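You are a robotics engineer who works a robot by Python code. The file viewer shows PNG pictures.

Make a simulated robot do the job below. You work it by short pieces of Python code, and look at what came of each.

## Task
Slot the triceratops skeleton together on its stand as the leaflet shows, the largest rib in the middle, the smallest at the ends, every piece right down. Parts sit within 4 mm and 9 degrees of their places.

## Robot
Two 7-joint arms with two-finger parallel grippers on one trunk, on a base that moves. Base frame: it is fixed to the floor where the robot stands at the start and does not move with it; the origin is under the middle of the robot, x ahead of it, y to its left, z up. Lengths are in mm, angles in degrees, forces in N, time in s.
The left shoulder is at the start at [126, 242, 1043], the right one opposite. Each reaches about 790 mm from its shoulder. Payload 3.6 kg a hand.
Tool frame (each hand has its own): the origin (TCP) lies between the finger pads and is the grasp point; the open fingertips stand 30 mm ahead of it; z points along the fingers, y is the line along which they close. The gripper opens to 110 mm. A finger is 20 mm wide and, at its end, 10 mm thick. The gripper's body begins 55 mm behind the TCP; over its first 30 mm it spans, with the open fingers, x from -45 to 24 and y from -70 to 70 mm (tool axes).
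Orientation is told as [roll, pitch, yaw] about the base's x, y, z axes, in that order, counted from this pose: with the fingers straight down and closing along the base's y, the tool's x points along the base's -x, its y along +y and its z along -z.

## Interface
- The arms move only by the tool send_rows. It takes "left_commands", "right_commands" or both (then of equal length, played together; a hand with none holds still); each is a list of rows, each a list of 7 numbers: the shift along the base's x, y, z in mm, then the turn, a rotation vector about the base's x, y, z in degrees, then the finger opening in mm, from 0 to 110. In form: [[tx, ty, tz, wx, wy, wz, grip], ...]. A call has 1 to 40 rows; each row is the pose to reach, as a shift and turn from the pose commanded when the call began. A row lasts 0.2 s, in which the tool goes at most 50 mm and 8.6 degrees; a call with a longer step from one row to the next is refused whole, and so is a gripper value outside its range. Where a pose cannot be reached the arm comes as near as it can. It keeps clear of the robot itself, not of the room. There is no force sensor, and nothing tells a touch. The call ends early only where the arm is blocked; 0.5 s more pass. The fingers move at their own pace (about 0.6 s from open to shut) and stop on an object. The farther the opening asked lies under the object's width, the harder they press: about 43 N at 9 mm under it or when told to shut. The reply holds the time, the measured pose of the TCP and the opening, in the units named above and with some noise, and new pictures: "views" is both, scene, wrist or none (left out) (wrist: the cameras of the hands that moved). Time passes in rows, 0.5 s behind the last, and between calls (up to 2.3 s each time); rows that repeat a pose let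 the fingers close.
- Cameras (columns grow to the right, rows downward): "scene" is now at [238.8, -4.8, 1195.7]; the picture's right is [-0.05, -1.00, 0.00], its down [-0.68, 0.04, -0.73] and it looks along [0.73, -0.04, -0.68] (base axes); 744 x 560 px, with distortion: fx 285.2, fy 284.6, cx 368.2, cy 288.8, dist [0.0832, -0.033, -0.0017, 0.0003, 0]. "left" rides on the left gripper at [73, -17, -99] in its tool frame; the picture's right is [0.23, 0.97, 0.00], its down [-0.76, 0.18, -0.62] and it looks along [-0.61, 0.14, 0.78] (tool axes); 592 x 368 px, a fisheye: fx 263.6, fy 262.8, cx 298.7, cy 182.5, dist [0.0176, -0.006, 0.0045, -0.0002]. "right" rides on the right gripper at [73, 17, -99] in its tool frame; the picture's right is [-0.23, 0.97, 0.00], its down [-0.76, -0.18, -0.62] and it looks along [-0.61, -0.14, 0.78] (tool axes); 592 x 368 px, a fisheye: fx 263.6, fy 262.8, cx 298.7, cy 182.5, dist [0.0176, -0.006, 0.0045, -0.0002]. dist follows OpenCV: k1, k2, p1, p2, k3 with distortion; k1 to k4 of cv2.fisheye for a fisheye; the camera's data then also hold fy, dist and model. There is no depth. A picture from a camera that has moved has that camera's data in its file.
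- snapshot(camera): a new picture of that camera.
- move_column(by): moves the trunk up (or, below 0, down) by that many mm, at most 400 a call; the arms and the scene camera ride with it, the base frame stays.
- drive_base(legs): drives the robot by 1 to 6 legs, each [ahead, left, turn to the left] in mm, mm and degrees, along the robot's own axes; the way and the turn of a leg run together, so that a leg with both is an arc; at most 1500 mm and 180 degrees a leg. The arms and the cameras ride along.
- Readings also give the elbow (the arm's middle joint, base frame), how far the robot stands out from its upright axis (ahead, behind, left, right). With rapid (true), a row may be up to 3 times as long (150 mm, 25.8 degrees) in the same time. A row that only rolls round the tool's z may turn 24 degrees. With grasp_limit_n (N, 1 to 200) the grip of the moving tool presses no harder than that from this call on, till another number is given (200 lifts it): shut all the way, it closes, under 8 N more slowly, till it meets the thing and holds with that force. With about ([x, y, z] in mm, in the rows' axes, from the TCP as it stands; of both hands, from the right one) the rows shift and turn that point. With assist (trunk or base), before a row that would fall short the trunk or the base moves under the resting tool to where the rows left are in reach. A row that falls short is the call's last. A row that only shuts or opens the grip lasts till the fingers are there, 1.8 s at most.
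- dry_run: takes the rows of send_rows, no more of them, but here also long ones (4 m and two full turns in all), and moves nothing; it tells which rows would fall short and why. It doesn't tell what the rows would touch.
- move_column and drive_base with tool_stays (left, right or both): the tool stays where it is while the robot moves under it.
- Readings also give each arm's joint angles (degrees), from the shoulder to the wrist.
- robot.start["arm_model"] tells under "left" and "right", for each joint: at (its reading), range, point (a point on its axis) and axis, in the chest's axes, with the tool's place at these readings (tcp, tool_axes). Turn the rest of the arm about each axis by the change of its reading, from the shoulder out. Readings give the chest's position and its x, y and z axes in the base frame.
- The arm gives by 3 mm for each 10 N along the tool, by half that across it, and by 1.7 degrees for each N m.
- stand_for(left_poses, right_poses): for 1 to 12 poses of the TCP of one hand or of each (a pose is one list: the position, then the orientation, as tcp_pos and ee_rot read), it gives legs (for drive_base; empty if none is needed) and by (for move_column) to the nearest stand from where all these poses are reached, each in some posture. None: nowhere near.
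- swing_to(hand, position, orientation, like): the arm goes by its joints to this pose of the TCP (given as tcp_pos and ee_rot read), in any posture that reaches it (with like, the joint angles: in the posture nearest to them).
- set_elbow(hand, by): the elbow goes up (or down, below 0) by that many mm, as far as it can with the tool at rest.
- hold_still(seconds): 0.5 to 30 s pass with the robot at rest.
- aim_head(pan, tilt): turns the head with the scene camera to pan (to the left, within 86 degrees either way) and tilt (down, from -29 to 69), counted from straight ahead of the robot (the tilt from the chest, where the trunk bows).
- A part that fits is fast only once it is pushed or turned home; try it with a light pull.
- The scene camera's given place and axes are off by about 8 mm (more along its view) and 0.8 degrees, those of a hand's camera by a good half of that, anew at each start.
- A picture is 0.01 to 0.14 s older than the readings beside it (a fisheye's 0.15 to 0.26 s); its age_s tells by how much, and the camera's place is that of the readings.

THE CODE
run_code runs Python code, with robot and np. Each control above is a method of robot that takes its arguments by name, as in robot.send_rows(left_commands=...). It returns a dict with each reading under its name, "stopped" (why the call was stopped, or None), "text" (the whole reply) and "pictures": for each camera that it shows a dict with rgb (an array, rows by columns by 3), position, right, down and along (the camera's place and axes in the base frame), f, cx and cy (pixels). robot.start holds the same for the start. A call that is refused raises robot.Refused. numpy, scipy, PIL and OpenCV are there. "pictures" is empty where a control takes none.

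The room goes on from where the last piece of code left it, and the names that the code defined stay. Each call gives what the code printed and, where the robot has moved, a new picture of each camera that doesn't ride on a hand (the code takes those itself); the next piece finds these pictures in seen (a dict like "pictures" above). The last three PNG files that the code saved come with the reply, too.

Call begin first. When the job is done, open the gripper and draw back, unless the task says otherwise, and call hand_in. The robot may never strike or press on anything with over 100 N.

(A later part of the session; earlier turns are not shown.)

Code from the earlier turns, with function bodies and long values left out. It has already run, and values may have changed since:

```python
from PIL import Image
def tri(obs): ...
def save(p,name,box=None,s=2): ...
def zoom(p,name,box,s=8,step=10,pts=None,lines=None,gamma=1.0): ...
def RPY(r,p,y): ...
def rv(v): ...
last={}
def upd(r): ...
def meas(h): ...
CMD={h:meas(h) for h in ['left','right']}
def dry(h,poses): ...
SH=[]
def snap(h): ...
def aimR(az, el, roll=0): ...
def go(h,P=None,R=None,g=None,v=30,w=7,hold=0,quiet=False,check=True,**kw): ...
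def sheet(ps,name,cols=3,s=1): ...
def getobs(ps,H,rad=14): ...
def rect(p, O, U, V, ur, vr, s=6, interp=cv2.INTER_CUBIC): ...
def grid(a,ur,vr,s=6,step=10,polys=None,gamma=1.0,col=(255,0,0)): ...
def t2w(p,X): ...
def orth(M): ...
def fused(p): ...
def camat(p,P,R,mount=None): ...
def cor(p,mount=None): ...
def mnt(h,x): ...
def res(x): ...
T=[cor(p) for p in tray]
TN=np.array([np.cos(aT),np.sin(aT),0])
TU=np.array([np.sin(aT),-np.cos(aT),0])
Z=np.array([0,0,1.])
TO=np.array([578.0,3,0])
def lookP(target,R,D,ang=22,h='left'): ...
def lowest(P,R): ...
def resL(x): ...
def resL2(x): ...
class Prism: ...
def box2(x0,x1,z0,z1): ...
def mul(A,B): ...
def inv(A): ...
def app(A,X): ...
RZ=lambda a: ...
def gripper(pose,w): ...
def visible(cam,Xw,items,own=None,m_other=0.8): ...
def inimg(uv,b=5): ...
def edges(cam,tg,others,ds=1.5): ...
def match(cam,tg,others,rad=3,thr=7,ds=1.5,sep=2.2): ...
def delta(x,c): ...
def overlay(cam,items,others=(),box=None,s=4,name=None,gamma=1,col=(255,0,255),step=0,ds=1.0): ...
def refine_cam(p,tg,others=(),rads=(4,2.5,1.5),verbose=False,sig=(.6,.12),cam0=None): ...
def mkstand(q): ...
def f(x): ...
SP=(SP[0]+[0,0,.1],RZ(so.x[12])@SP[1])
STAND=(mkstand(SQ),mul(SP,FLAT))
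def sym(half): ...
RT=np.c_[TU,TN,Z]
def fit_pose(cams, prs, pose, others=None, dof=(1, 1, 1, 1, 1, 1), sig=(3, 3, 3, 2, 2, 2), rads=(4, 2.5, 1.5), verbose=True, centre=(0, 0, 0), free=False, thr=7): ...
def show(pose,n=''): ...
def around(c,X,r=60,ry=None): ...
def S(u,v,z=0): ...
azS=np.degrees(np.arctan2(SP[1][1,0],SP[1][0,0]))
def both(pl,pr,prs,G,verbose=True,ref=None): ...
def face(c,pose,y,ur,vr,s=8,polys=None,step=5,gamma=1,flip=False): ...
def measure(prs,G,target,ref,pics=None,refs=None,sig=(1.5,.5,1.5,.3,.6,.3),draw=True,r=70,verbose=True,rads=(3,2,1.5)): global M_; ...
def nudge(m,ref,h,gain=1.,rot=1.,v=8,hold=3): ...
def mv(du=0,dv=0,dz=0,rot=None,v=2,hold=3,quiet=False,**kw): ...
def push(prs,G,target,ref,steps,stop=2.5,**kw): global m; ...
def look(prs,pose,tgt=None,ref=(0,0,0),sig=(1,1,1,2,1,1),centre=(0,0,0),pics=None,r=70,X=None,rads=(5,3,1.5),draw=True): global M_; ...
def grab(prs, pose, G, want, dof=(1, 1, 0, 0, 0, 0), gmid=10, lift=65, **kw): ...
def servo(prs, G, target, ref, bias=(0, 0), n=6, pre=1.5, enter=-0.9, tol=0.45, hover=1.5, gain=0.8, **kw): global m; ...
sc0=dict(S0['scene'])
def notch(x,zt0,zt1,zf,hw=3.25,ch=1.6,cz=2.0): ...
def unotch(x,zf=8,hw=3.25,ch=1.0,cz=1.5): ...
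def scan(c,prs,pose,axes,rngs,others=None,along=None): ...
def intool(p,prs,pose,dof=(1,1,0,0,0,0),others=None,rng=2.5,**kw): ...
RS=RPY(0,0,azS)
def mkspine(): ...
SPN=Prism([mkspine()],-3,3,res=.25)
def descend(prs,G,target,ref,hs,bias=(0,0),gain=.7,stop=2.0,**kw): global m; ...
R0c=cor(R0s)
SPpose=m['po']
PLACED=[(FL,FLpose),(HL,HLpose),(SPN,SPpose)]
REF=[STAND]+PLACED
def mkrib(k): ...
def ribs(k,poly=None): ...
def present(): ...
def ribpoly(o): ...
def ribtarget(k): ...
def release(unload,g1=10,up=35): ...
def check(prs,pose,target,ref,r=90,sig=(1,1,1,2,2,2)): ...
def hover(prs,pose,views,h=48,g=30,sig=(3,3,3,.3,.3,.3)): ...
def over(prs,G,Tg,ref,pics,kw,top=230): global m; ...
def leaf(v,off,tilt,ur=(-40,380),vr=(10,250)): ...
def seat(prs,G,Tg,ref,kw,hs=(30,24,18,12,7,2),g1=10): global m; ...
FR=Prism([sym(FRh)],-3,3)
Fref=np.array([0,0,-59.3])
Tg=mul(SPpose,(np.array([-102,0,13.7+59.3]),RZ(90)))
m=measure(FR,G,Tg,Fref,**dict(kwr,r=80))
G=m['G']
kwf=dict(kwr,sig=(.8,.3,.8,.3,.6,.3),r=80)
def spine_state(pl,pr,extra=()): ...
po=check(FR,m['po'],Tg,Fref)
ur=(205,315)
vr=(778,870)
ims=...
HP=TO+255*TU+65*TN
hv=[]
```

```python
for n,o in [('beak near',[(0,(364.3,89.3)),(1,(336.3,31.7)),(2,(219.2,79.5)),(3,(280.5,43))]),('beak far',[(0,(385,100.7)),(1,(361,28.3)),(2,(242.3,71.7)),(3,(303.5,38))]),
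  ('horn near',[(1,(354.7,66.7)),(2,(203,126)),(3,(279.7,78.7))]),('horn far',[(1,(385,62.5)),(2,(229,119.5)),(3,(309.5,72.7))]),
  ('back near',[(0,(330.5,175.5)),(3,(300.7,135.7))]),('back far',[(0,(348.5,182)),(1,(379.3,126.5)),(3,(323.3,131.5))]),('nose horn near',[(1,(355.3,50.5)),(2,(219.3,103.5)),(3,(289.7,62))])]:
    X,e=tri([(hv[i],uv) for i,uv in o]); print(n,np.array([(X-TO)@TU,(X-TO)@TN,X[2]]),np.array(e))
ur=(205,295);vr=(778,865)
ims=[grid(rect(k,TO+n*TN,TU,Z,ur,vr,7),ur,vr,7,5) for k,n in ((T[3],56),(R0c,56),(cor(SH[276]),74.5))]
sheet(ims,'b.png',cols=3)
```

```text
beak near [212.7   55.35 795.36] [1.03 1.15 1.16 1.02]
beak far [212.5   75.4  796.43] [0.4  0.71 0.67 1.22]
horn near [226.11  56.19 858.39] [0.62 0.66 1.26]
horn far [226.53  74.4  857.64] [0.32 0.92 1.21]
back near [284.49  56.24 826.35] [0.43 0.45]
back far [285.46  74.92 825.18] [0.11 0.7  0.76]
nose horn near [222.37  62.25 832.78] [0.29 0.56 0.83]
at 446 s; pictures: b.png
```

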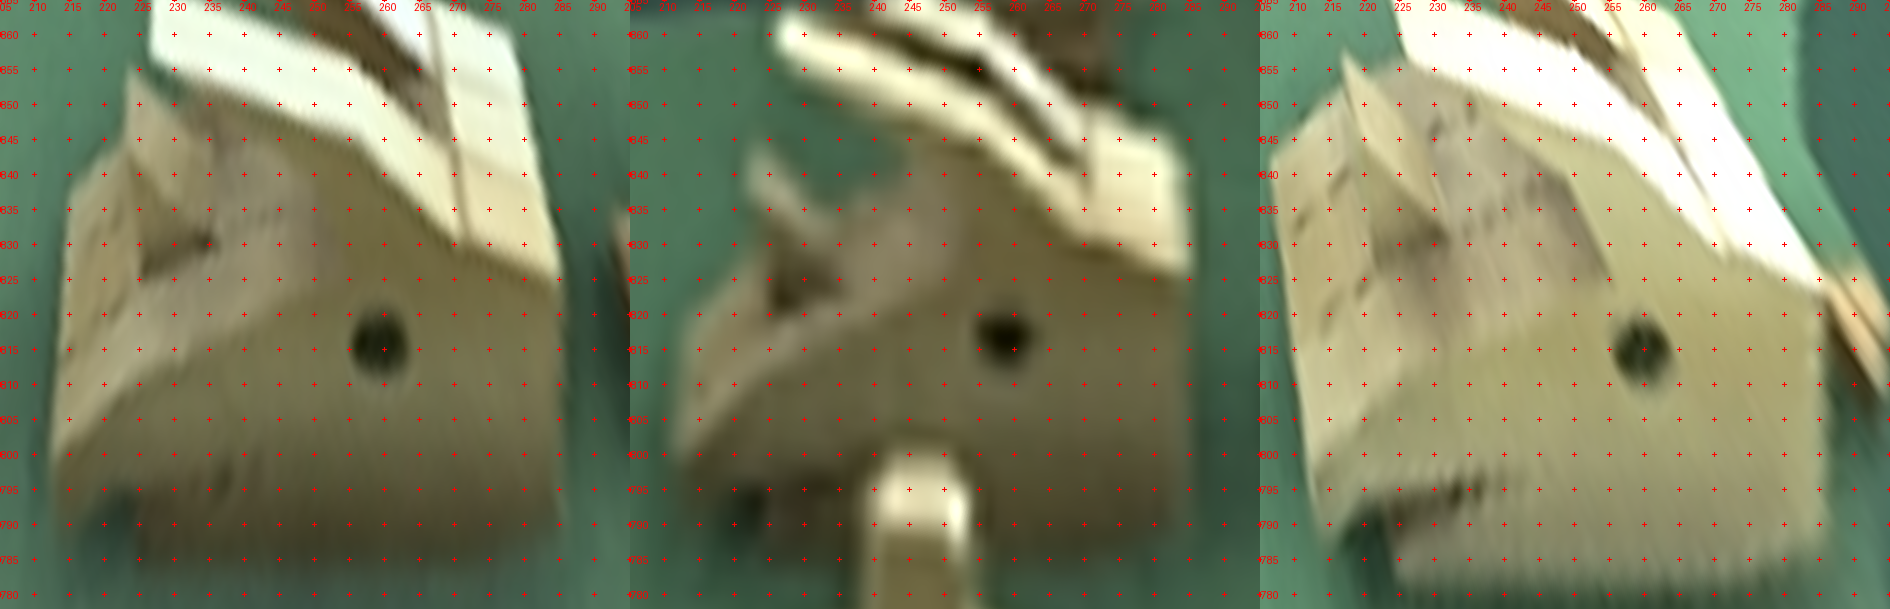

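```python
def mkskull(outer,mid,skip=None):
    return [Prism([outer],-9.3,-3.3,skip=(lambda X,D:(X[:,1]>-4)&~horn(X)|(skip(X,D) if skip else False))),Prism([mid],-3.3,3.3,skip=(lambda X,D:~nose(X))),Prism([outer],3.3,9.3,skip=(lambda X,D:(X[:,1]<4)&~horn(X)|(skip(X,D) if skip else False)))]
horn=lambda X:(X[:,2]>47); nose=lambda X:(X[:,2]>33)&(X[:,0]<-33)
cv_=lambda L:[(u-269.5,z-785) for u,z in L]
outer=cv_([(212.6,797),(215,788),(222,793),(224,785),(284,785),(285,825.5),(271,830),(256.5,845),(226.3,857.5),(248,840),(253,824.5),(236,817),(222,809)])
mid=cv_([(212.6,797),(215,788),(222,793),(224,785),(284,785),(285,825.5),(271,830),(253,824.5),(234,816),(222.4,833),(223.5,810)])
SK=mkskull(outer,mid); SKt=mkskull(outer,mid,lambda X,D:X[:,2]<10)
SKp=(TO+269.5*TU+65.3*TN+785*Z,RT); vs=hv+[T[2],T[3],cor(SH[276])]
SKp=fit_pose(vs,SKt,SKp,free=True,sig=(2,2,2,.3,.3,1),centre=(-15,0,35)); show(SKp)
sheet([overlay(k,[(q,SKp) for q in SK],gripper(k['pose'],k['w']),around(k,HP+[0,0,820],60),5) for k in (hv[3],vs[5],vs[6])],'a.png',cols=3)
```

```text
fit d [0.14 0.11 0.48 0.11 0.05 0.17] sd [0.19 0.2  0.26 0.07 0.08 0.07] n [126, 209, 200, 209, 256, 272, 286] med px 0.19 cam [-0.2  -0.01 -0.17 -0.12  0.14 -0.06  0.48  0.36  0.07 -0.02 -1.   -0.    0.4   0.05 -0.    0.33 -0.11  0.05 -0.5  -0.46  0.06]
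 [ 613.06 -272.24  785.46] [  0.11   0.05 -96.23]
at 446 s; pictures: a.png
```

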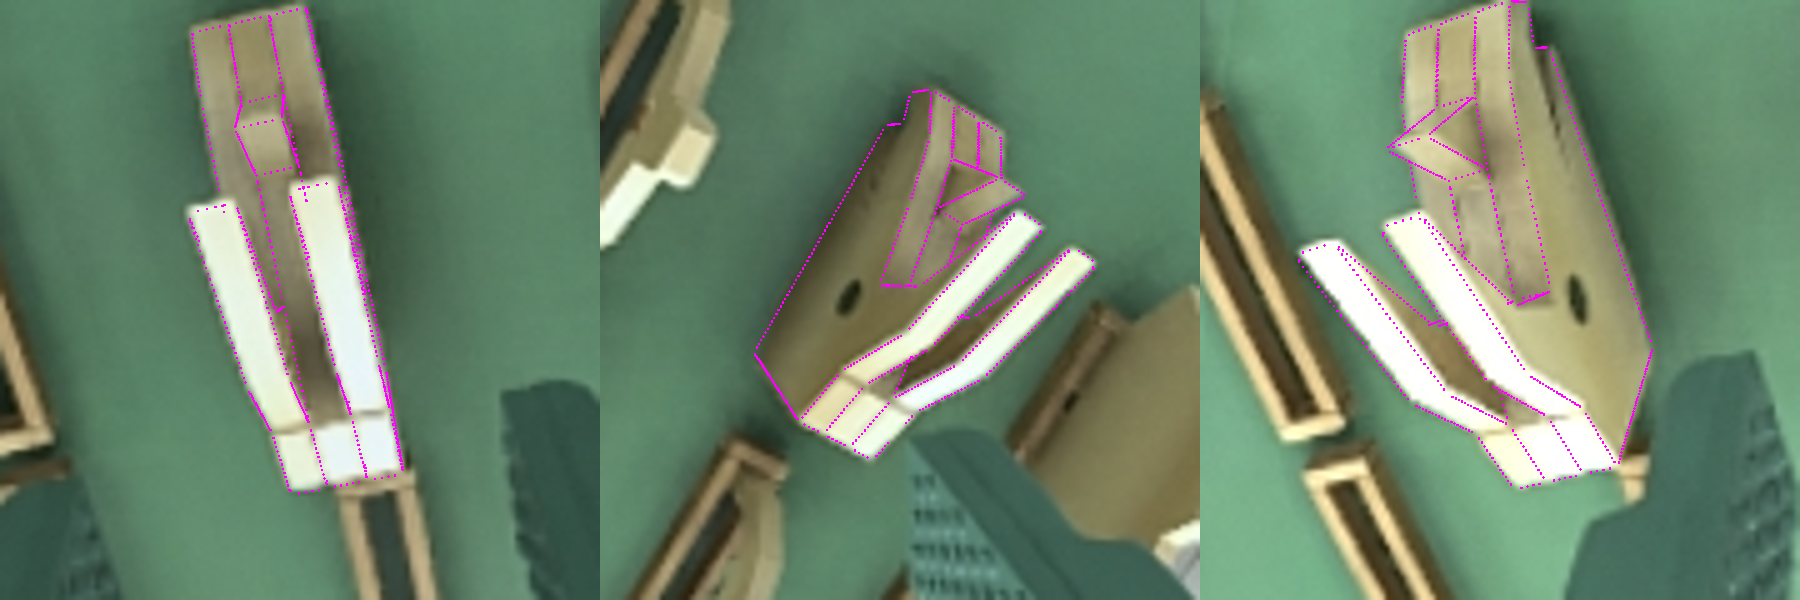

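```python
G,c,po=intool(SH[hv[3]['id']],SKt,SKp)
G=grab(SKt,po,G,(-8,0,48),gmid=24,lift=110)
P=CMD['right'][0]; go('right',[P[0]-10,P[1],1000],quiet=True,v=20); go('right',[590,-40,1010],RPY(0,0,-85),quiet=True); go('right',S(90,-95,205),RS,quiet=True)
Rt=rv(SP[1][:,1]*55)@RS; print(Rt[:,2]@SP[1])
go('right',S(45,-95,175),Rt,hold=3,v=15,w=5); print(last['right_joint angles'])
pl,pr=snap('left'),snap('right'); save(pl,'b.png')
```

```text
fit d [-0.01 -0.09  0.    0.    0.    0.  ] sd [0.12 0.04 0.   0.   0.   0.  ] n [209] med px 0.14 cam []
in tool [-13.66   1.76 129.4 ] [-179.69    0.14  179.67]
right at [ 613.2 -266.2  842.3] [ -0.2   0.2 -96.5] err [-2.09 -2.72  0.7 ] [ 0.22  0.18 -0.1 ] w 45.4 stop None
fit d [0.16 0.11 0.   0.   0.   0.  ] sd [0.07 0.03 0.   0.   0.   0.  ] n [235] med px 0.22 cam []
in tool [-7.25 -0.13 57.16] [-179.72    0.16  179.68]
right at [ 613.8 -263.7  834.9] [ -0.2   0.2 -96.5] err [-1.46 -0.83  1.3 ] [ 0.22  0.18 -0.1 ] w 45.4 stop None
fit d [0.36 0.19 0.   0.   0.   0.  ] sd [0.08 0.03 0.   0.   0.   0.  ] n [251] med px 0.26 cam []
in tool [-8.74  0.01 49.43] [-179.68    0.11  179.69]
right at [ 613.9 -263.5  835.2] [ -0.2   0.2 -96.5] err [-1.36 -0.63  1.6 ] [ 0.22  0.18 -0.1 ] w 17.9 stop None
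fit d [-0.08  0.16  0.    0.    0.    0.  ] sd [0.1  0.04 0.   0.   0.   0.  ] n [197] med px 0.35 cam []
in tool [-8.34  0.09 49.75] [-179.68    0.14  179.68]
right at [ 613.6 -263.3  944.8] [ -0.2   0.2 -96.5] err [-1.66 -0.43  1.2 ] [ 0.22  0.18 -0.1 ] w 17.9 stop None
fit d [-0.05  0.02  0.    0.    0.    0.  ] sd [0.1  0.04 0.   0.   0.   0.  ] n [198] med px 0.32 cam []
in tool [-8.28  0.11 49.75] [-179.68    0.14  179.68]
[-0.82 -0.   -0.57]
right at [642.1 184.6 979.7] [  0.   54.9 -79.7] err [-1.84 -2.19  1.24] [-0.1  -0.02 -0.03] w 17.9 stop None
[66.6, 30.0, -30.5, 112.1, -113.5, 107.2, -66.6]
at 462 s; pictures: scene, a.png, b.png
```

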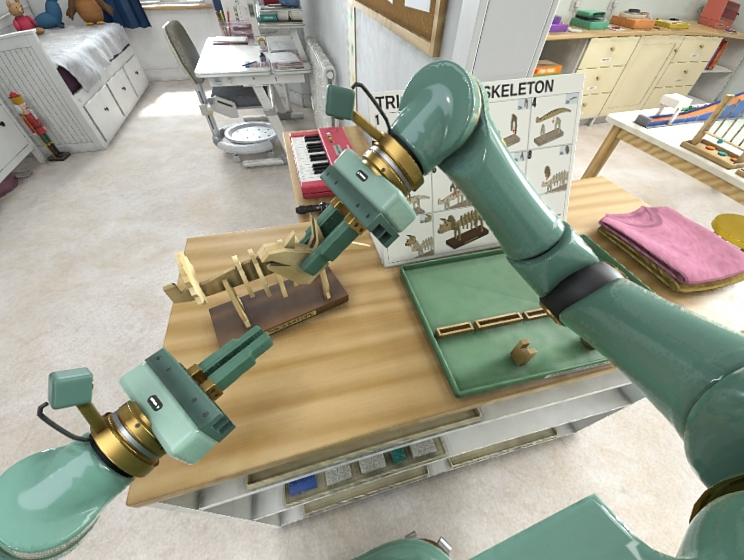

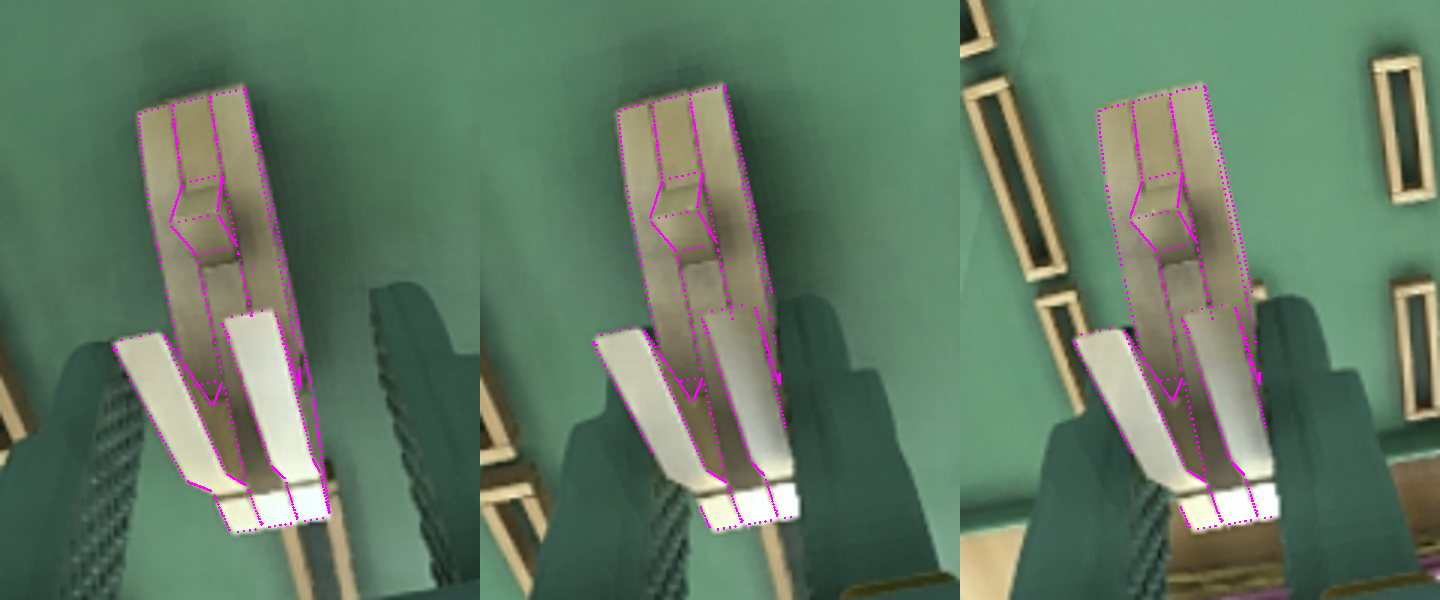

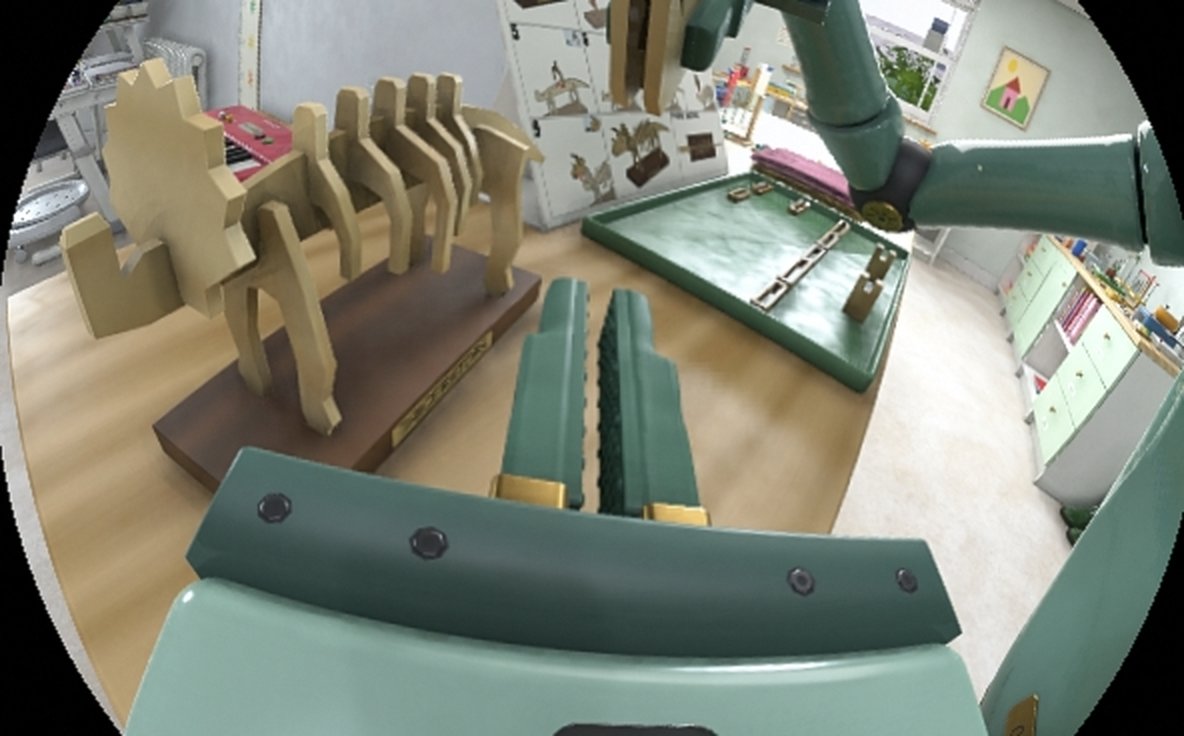

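```python
go('left',S(-85,-125,125),aimR(azS+20,-8),hold=3,v=12); print(last['right_elbow'])
pl,pr=snap('left'),snap('right'); cl,cr=both(pl,pr,SK,G,ref=REF); po=mul(cr['pose'],G)
bx=tuple(int(x) for x in around(cl,app(po,[-15,0,10]),60))
sheet([zoom(cl,None,bx,7,gamma=.6),overlay(cl,[(q,po) for q in SK],gripper(cr['pose'],18),bx,7,gamma=.6)],'a.png',cols=2)
```

```text
left at [591.4 309.2 928.3] [179.5  82.2 -60.2] err [ 0.29 -0.11 -0.16] [ 0.14  0.16 -0.04] w 6.0 stop None
[517.4, -130.1, 903.8]
cam 314 right shift [ 1.1  -1.6  -2.65  0.79 -0.1   0.36] n 1351 rms 0.45
cam 313 left shift [ 0.73 -1.31 -0.93  0.21 -0.24  0.05] n 1350 rms 0.42
at 463 s; pictures: scene, a.png
```

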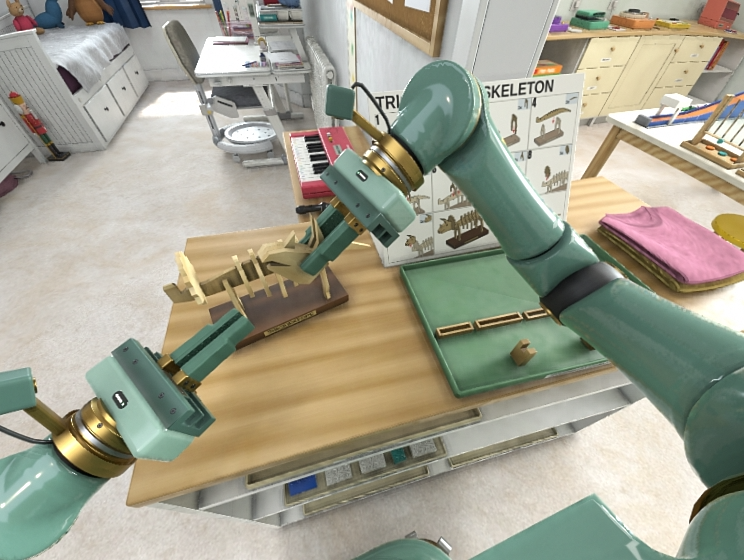

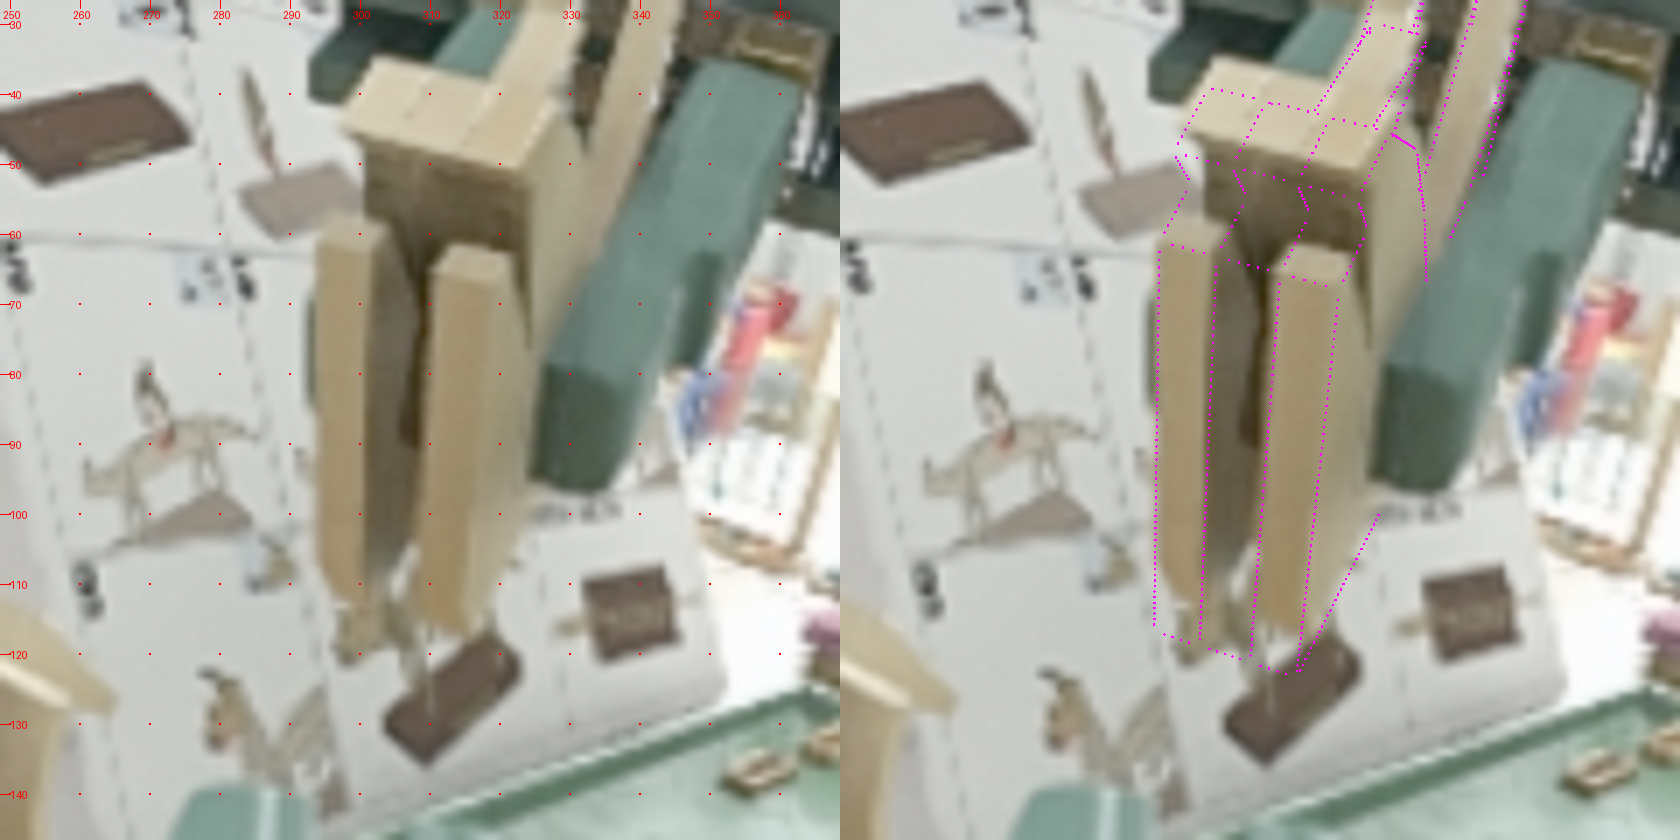

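```python
Rt2=RZ(14)@rv(SP[1][:,1]*62)@RS
go('right',S(45,-90,265),Rt2,v=15,w=4); print(last['right_elbow'],last['right_joint angles'])
go('left',S(-70,-120,160),aimR(azS+20,-25),hold=3,v=12); print(last['left_elbow'],last['left_joint angles'])
pl2,pr2=snap('left'),snap('right'); cl,cr=cor(pl2),cor(pr2); po=mul(cr['pose'],G); print(app(inv(po),cl['position']))
bx=tuple(int(x) for x in around(cl,app(po,[-15,0,10]),60))
sheet([zoom(cl,None,bx,7,gamma=.5),overlay(cl,[(q,po) for q in SK],gripper(cr['pose'],18),bx,7,gamma=.6)],'a.png',cols=2)
```

```text
right at [ 646.5  186.9 1068.9] [  0.2  62.2 -65.3] err [-2.36 -0.79  0.44] [ 0.22 -0.    0.19] w 17.9 stop None
[559.6, -104.6, 959.3] [80.0, 24.4, -30.4, 97.4, -101.8, 117.3, -78.4]
left at [597.7 297.3 963.5] [179.9  65.2 -60. ] err [-1.02  1.85  0.04] [ 0.15  0.14 -0.24] w 6.0 stop None
[412.3, 720.4, 881.9] [49.3, 50.3, -69.5, 133.7, -90.8, -29.3, -30.2]
[ -58.61    4.69 -199.66]
at 467 s; pictures: scene, a.png
```

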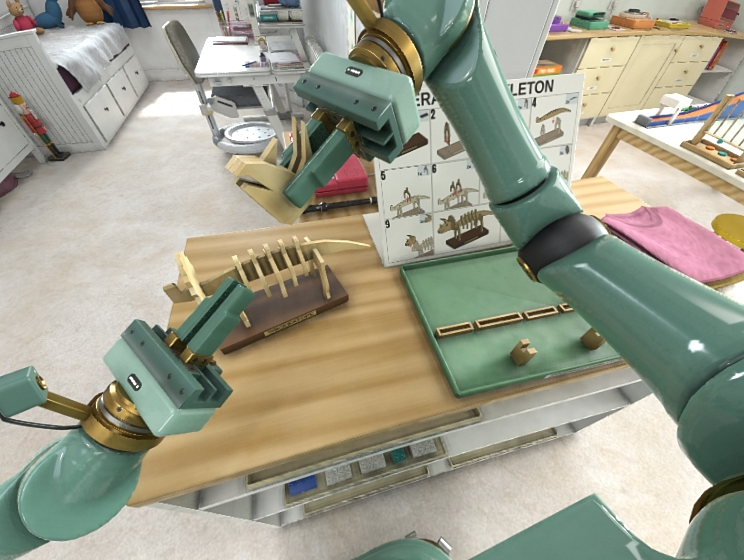

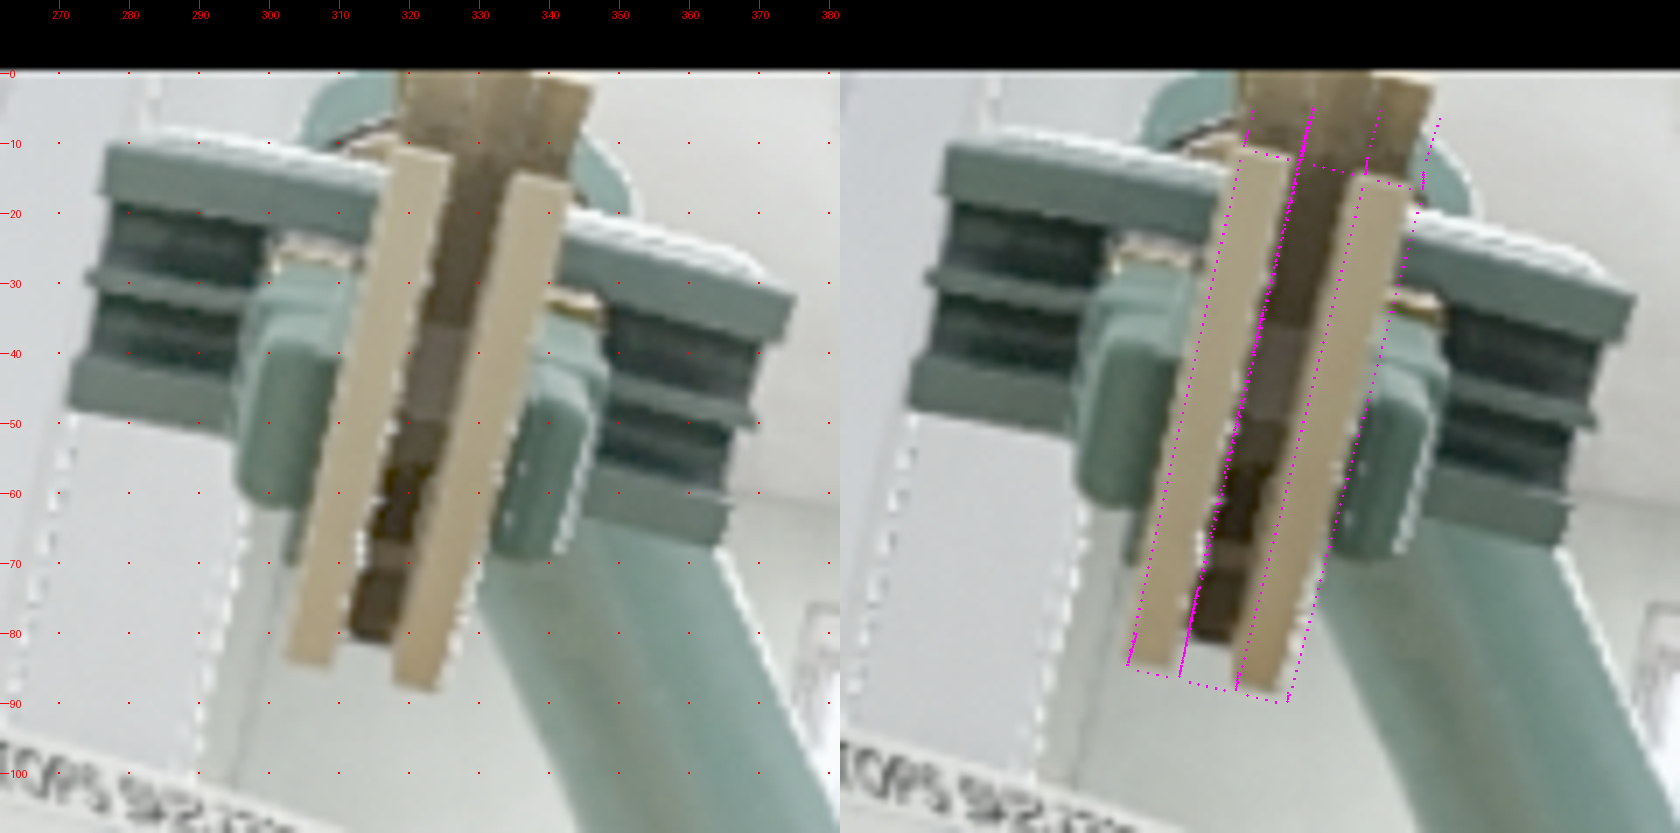

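```python
uv_=[(pl2,pr2)]
C=cl['position']; hd=SP[1]@np.array([np.cos(np.radians(15)),np.sin(np.radians(15)),0]); tgt=C+175*(hd*np.cos(np.radians(14))+Z*np.sin(np.radians(14)))
for tilt in (50,76,92,104):
    Rk=RZ(15)@rv(SP[1][:,1]*tilt)@RS; Pk=tgt-Rk@app(G,[-10,0,10])
    try: go('right',Pk,Rk,v=10,w=4,hold=3)
    except RuntimeError as e: print(e); break
    print(last['right_elbow'],last['right_joint angles']); uv_.append((snap('left'),snap('right')))
    if last['right_elbow'][2]<890: break
ims=[];CC=[]
for a,b in uv_:
    cl=cor(a); po=mul(cor(b)['pose'],G); CC.append((cl,po)); print(app(inv(po),cl['position']))
    ims.append(grid(rect(cl,po[0],po[1][:,0],po[1][:,1],(-60,30),(-14,14),12),(-60,30),(-14,14),12,5,gamma=.45))
sheet(ims,'a.png',cols=1)
```

```text
right at [ 635.2  229.1 1062.3] [ -0.1  49.8 -64.8] err [-2.59 -1.18 -0.09] [-0.21 -0.03 -0.05] w 17.9 stop None
[576.4, -79.1, 989.7] [88.1, 20.9, -39.9, 98.2, -108.1, 118.4, -74.6]
right at [ 638.2  222.6 1048.4] [ -0.1  75.8 -64.8] err [-2.77 -0.96  2.31] [-0.19 -0.06 -0.03] w 17.9 stop None
[541.3, -70.8, 901.7] [68.6, 17.5, -25.7, 99.2, -98.9, 108.8, -76.7]
right at [ 639.8  223.3 1042. ] [ -1.7  87.  -66.4] err [-1.46  0.35  6.97] [-4.56 -2.06 -0.03] w 17.9 stop stopped in row 5 (right hand): the arm was blocked; the commanded pose is now the measured one
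t: 472.0
left_tcp_pos: [597.0, 298.0, 964.6]
left_ee_rot: [179.9, 65.2, -60.0]
left_width: 6.0
left_joint angles: [49.3, 50.3, -69.5, 133.7, -90.7, -29.3, -30.3]
left_elbow: [412.1, 720.0, 881.2]
right_tcp_pos: [639.8, 223.3, 1042.0]
right_ee_rot: [-1.7, 87.0, -66.4]
right_width: 17.9
right_joint angles: [61.4, 14.6, -21.3, 98.6, -94.0, 105.0, -78.6]
right_elbow: [523.9, -54.9, 869.2]
right joints allow a turn about the tool's z of: [250.0, -90.0]
trunk travel left (down, up): [-182.0, 582.0]
robot x, y, heading: [170.0, 253.0, 0.3]
stands out: [608.0, 302.0, 536.0, 375.0]
chest position: [268.3, 255.7, 1068.7]
chest axes: [[0.9617, 0.0004, -0.2741], [-0.0009, 1.0, -0.0014], [0.2741, 0.0016, 0.9617]]
head pan, tilt: [-19.9, 50.1]
stopped in row 5 (right hand): the arm was blocked; the commanded pose is now the measured one
stopped
[ -58.61    4.69 -199.66]
[ -87.76    2.05 -147.11]
[  -9.63    1.07 -165.68]
at 472 s; pictures: scene, a.png
```

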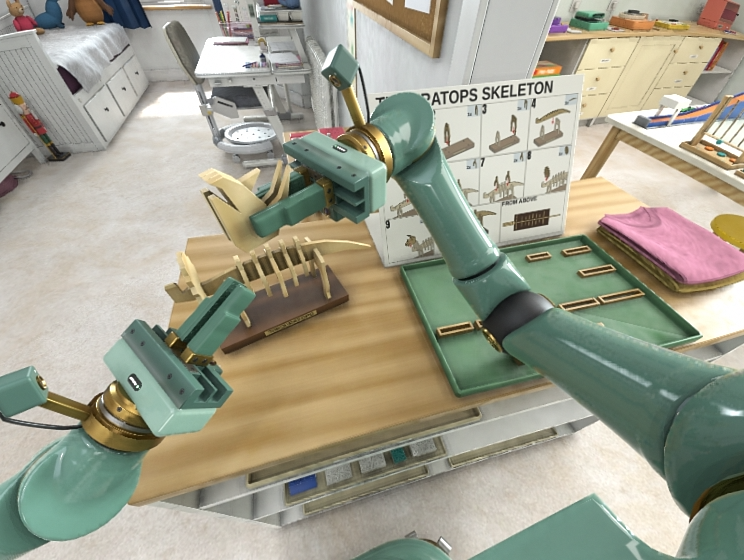

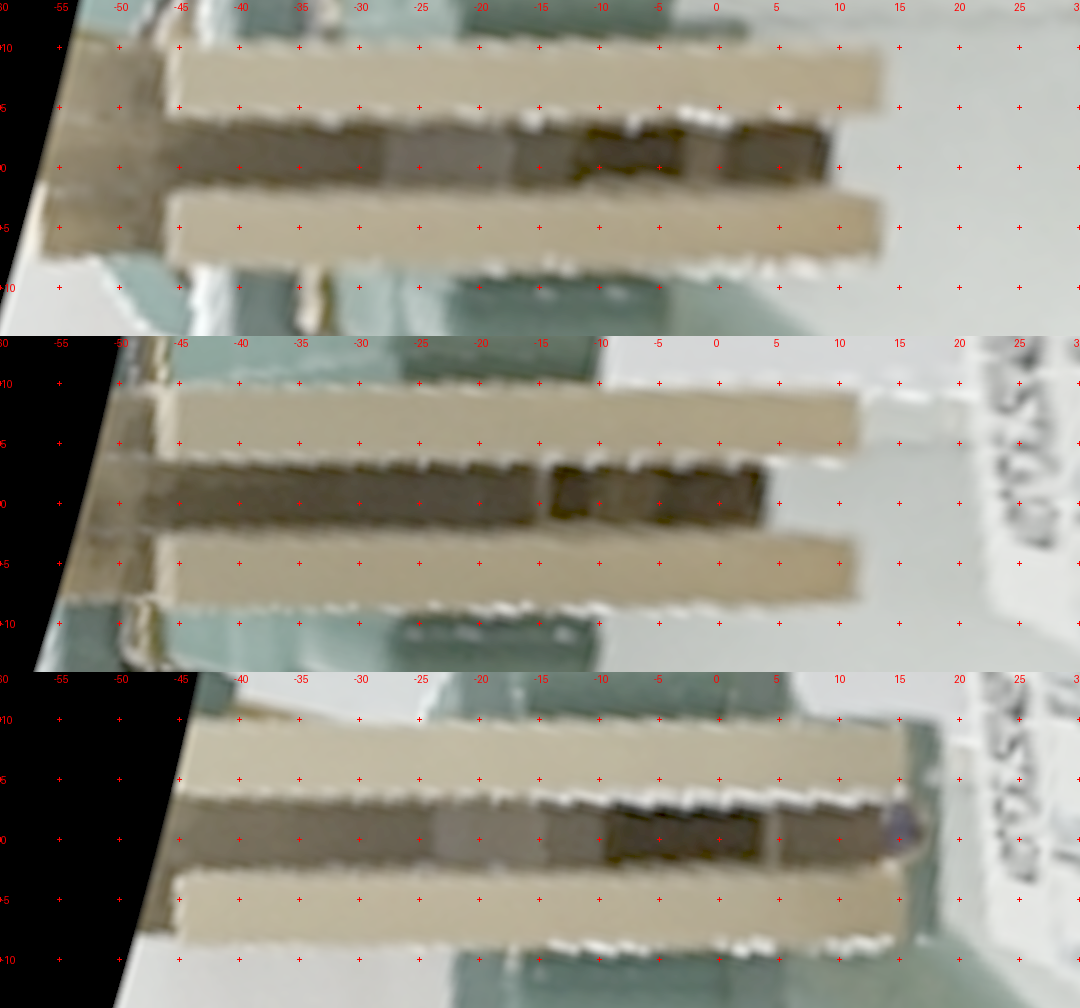

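```python
CMD['right']=meas('right')
Rk=RZ(15)@rv(SP[1][:,1]*50)@RS; Pk=tgt-Rk@app(G,[-10,0,10])+[0,0,15]
go('right',Pk,Rk,v=10,w=4,hold=2); print(last['right_elbow'],last['right_joint angles'],last['chest position'],last['left_tcp_pos'],CMD['left'][0])
go('right',S(70,-95,250),RS,v=15,w=5,hold=2); print(last['right_elbow'],last['chest position'])
s2=robot.snapshot(camera='scene')['pictures']['scene']; zoom(s2,'a.png',(380,220,720,410),4,step=0)
```

```text
right at [ 640.2  230.2 1077.1] [  0.1  50.2 -64.6] err [ 2.41 -0.08 -0.29] [ 0.21  0.03 -0.01] w 17.9 stop None
[581.6, -79.8, 1005.0] [90.4, 20.7, -40.5, 96.5, -106.5, 118.1, -74.5] [268.1, 253.2, 1067.9] [597.7, 295.8, 964.4] [598.72 295.45 963.46]
right at [ 649.1  160.8 1051.6] [  0.3   0.3 -79.8] err [ 0.68 -1.4  -1.86] [ 0.35 -0.24 -0.13] w 17.9 stop None
[569.4, -100.5, 1140.7] [267.4, 254.2, 1069.7]
at 478 s; pictures: scene, a.png
```

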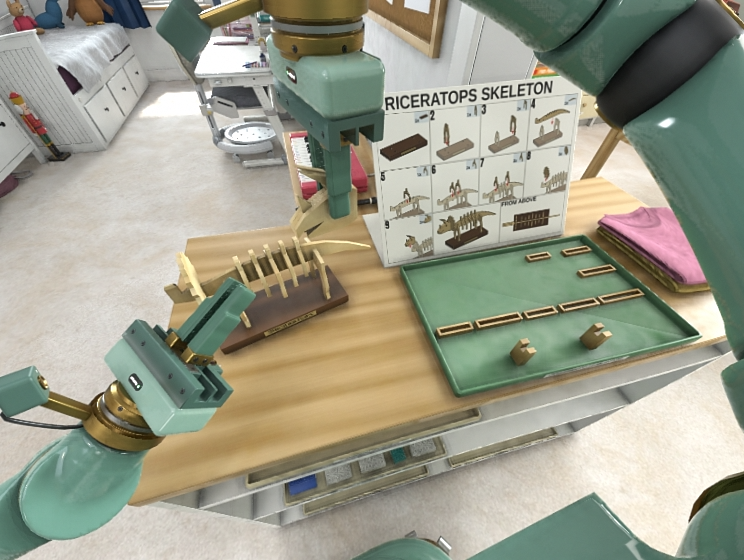

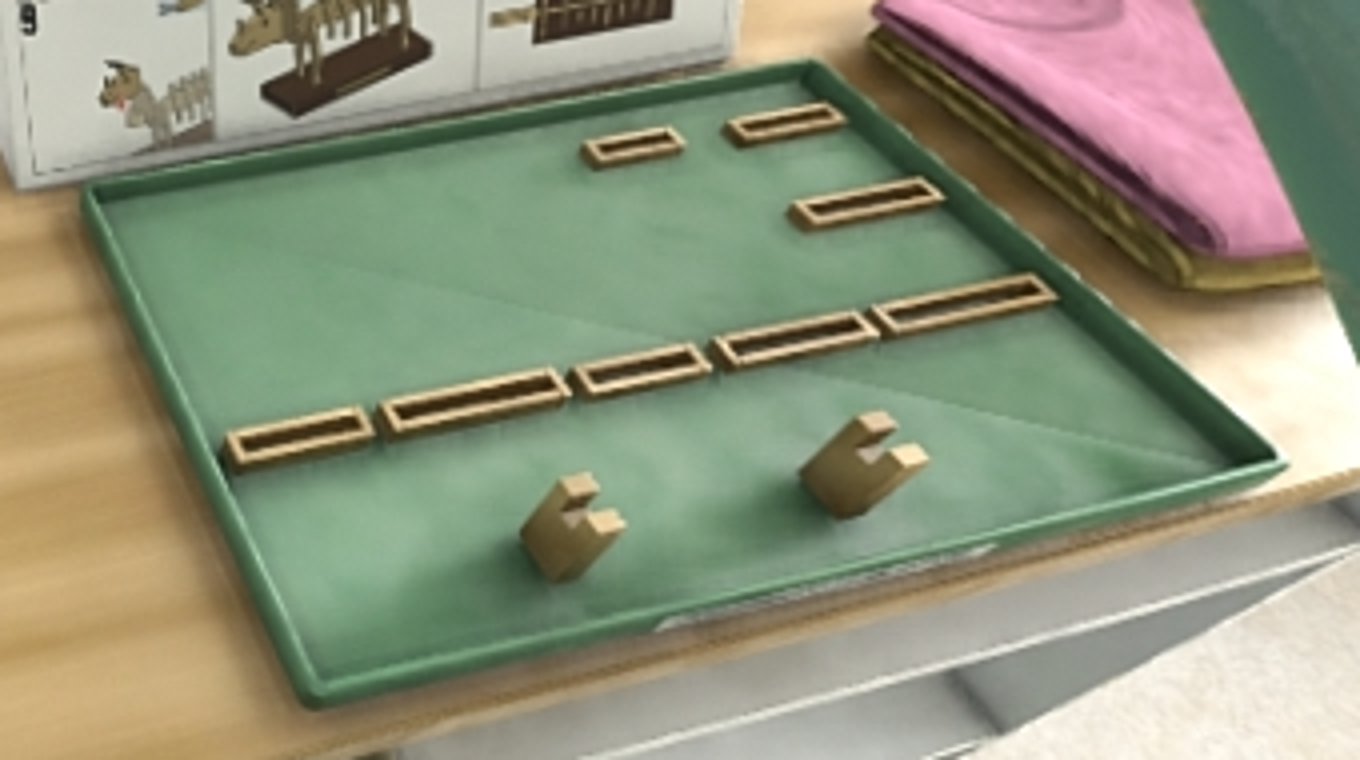

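```python
outer=[(-56.9,12),(-54.5,3.5),(-32,10.5),(-45.5,3.5),(-45.5,0),(0,0),(16,4.3),(15.5,40.5),(1.5,45),(-13,60),(-43.2,72.5),(-21.5,55),(-16.5,39.5),(-33.5,32),(-47.5,24)]
mid=[(-56.9,12),(-54.5,3.5),(-32,10.5),(-9.3,7.3),(-9.3,28),(5.8,28),(6,16),(15.4,15.4),(15.5,40.5),(1.5,45),(-16.5,39.5),(-34,32),(-47.1,48),(-46,25)]
SK=mkskull(outer,mid)
go('left',S(-110,-125,120),aimR(azS+22,-5),v=15); go('left',S(-119,-112,90),aimR(azS+25,0),v=12,hold=2); print(last['left_elbow'],last['left_joint angles'])
r=dry('right',[(S(-40,-50,235),RS),(S(-137,-50,200),RS),(S(-137,0,185),RS),(S(-137,0,130),RS)])
```

```text
left at [584.3 334.6 925.1] [-177.3   85.   -55.1] err [-2.33  0.7   1.64] [ 0.13 -0.2  -0.12] w 6.0 stop None
left at [595.7 345.6 893.9] [-17.1  89.8 108. ] err [-2.1   0.51  0.44] [ 0.19  0.06 -0.23] w 6.0 stop None
[385.2, 768.6, 946.0] [54.1, 65.5, -77.1, 139.8, -51.0, -23.3, -66.0]
every row is in reach
at 481 s; pictures: scene
```

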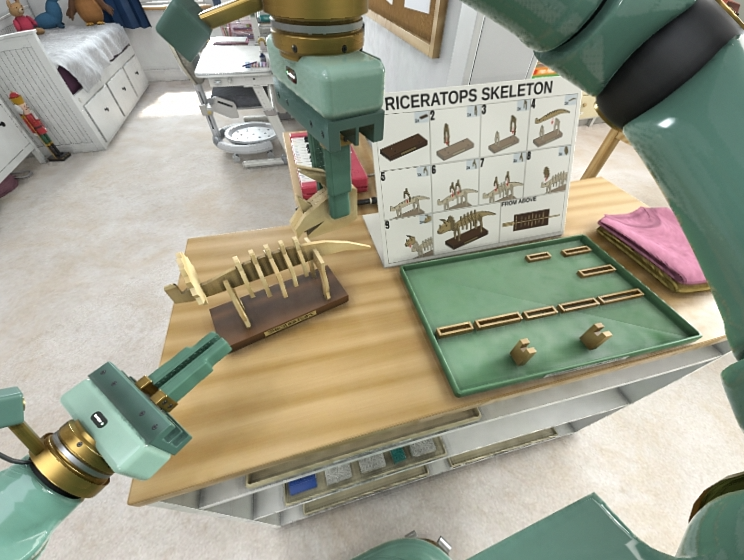

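```python
go('right',S(-40,-50,235),RS,v=20,quiet=True); print(last['right_elbow'])
go('right',S(-143,-25,218),RS,v=15); print(last['right_elbow'],last['right_joint angles'])
go('right',S(-143,0,205),RS,v=10,quiet=True); go('right',S(-143,0,178),RS,v=8,hold=3); print(last['right_joint angles'],last['chest position'])
Kref=np.array([-1.7,0,28.]); Tg=mul(SPpose,(np.array([-129,0,38.3])-Kref,np.eye(3)))
kwk=dict(refs=REF,sig=(1.5,.3,1.5,.3,1,.3),r=100)
m=measure(SK,G,Tg,Kref,**kwk); show(m['G'],'G'); save(m['pics'][0],'b.png')
```

```text
[588.5, 12.8, 1140.1]
right at [ 680.7  383.1 1020.3] [  0.1   0.2 -79.7] err [ 1.61 -1.2  -1.16] [ 0.21 -0.06 -0.03] w 17.9 stop None
[566.3, 126.5, 1136.4] [119.3, -15.6, -78.1, 55.1, -131.2, 130.6, -74.8]
right at [704.3 387.4 981.7] [  0.1   0.3 -79.7] err [ 0.62 -1.38  0.24] [ 0.31 -0.04 -0.03] w 17.9 stop None
[115.4, -18.0, -80.5, 48.6, -131.4, 125.3, -76.7] [266.8, 254.1, 1067.9]
cam 322 right shift [-0.53 -1.35  0.38  0.6  -0.06  0.03] n 166 rms 0.44
cam 321 left shift [ 0.81 -1.36 -1.05  0.34 -0.4   0.27] n 1504 rms 0.47
fit d [-0.08 -0.06 -0.21 -0.1   0.21 -0.12] sd [0.09 0.08 0.13 0.1  0.14 0.13] n [75, 211] med px 0.38 cam []
ERR u,v,z [-6.27  0.46 45.05] rot [0.26 0.55 0.09]  (own cam only [-6.19  0.51 45.26] )
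G [-8.1  -0.01 49.96] [-179.78   -0.07  179.8 ]
at 487 s; pictures: scene, a.png, b.png
```

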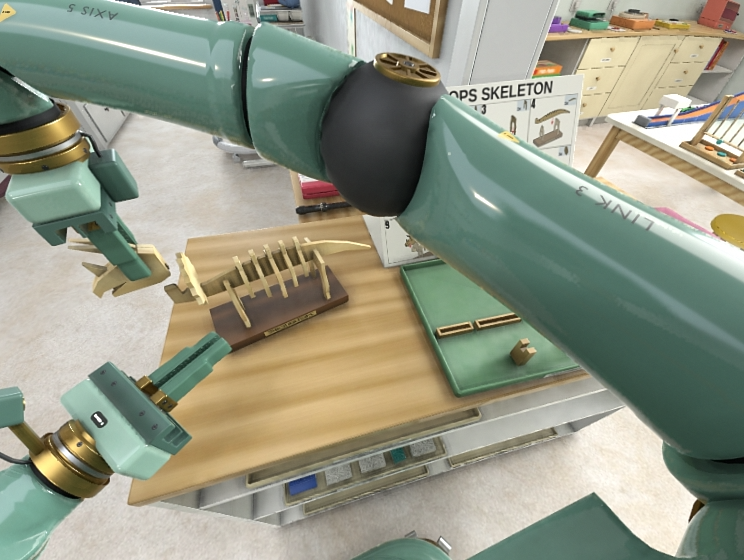

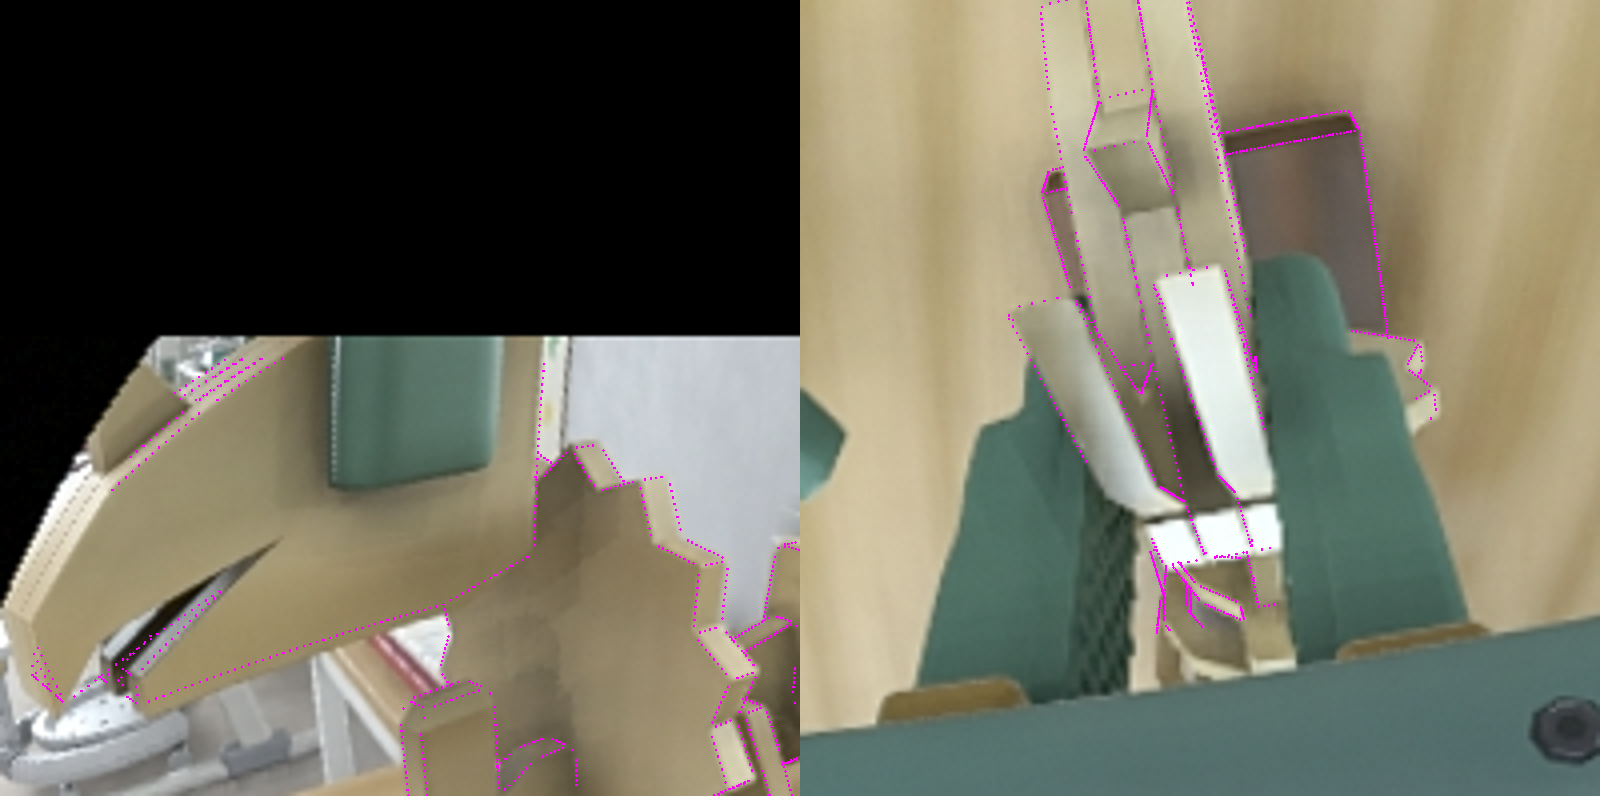

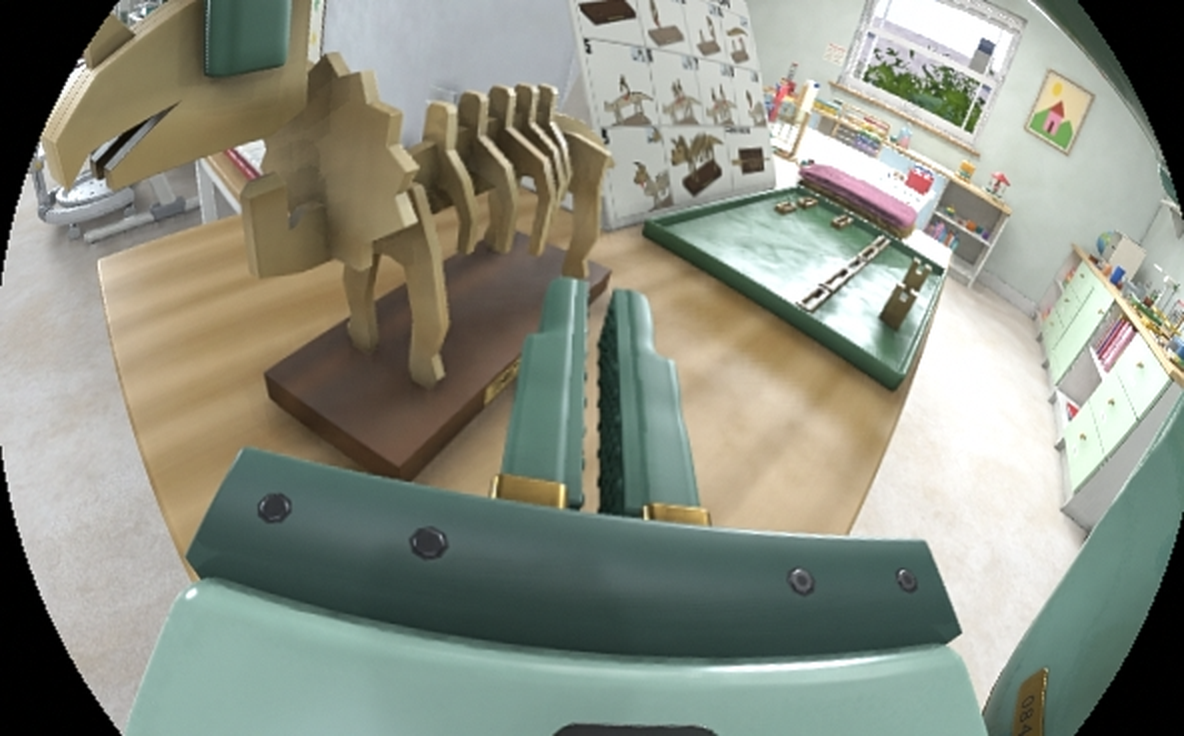

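```python
outer[2:5]=[(-25,15),(-46,3.5),(-46,-0.5)]; mid[2]=(-25,15); mid[3:3]=[]; SK=mkskull(outer,mid)
descend(SK,G,Tg,Kref,[38,34],gain=.9,**kwk); Image.open('a.png').save('b.png'); side=m
go('left',S(-170,-112,85),aimR(azS+20,0),v=15,quiet=True); go('left',S(-235,-70,65),aimR(azS+8,-3),v=15,quiet=True); go('left',S(-225,-18,55),aimR(azS,-6),v=12,hold=3)
m=measure(SK,G,Tg,Kref,**dict(kwk,r=60)); show(m['G'],'G')
```

```text
ERR u,v,z [-0.48 -0.31 37.24] rot [0.26 0.85 0.05]  (own cam only [-0.19 -0.16 37.55] )
ERR u,v,z [-0.31 -0.28 34.44] rot [0.27 0.68 0.08]  (own cam only [-0.   -0.2  34.36] )
left at [670.8 465.6 859.9] [-178.7   84.2  -78.4] err [-0.47 -0.63  1.44] [ 0.22 -0.09 -0.02] w 6.0 stop None
cam 328 right shift [ 0.5  -1.74  1.11  0.59 -0.1   0.1 ] n 152 rms 0.37
cam 327 left shift [-0.14 -0.45  0.54  0.34 -0.42  0.09] n 595 rms 0.46
fit d [ 0.09 -0.08  0.08 -0.25 -0.04 -0.1 ] sd [0.2  0.1  0.31 0.11 0.18 0.13] n [42, 197] med px 0.4 cam []
ERR u,v,z [ 0.41  0.02 34.59] rot [0.15 0.32 0.18]  (own cam only [ 0.32  0.11 34.51] )
G [-8.39 -0.1  49.66] [-179.93    0.18  179.78]
at 494 s; pictures: scene, b.png, a.png
```

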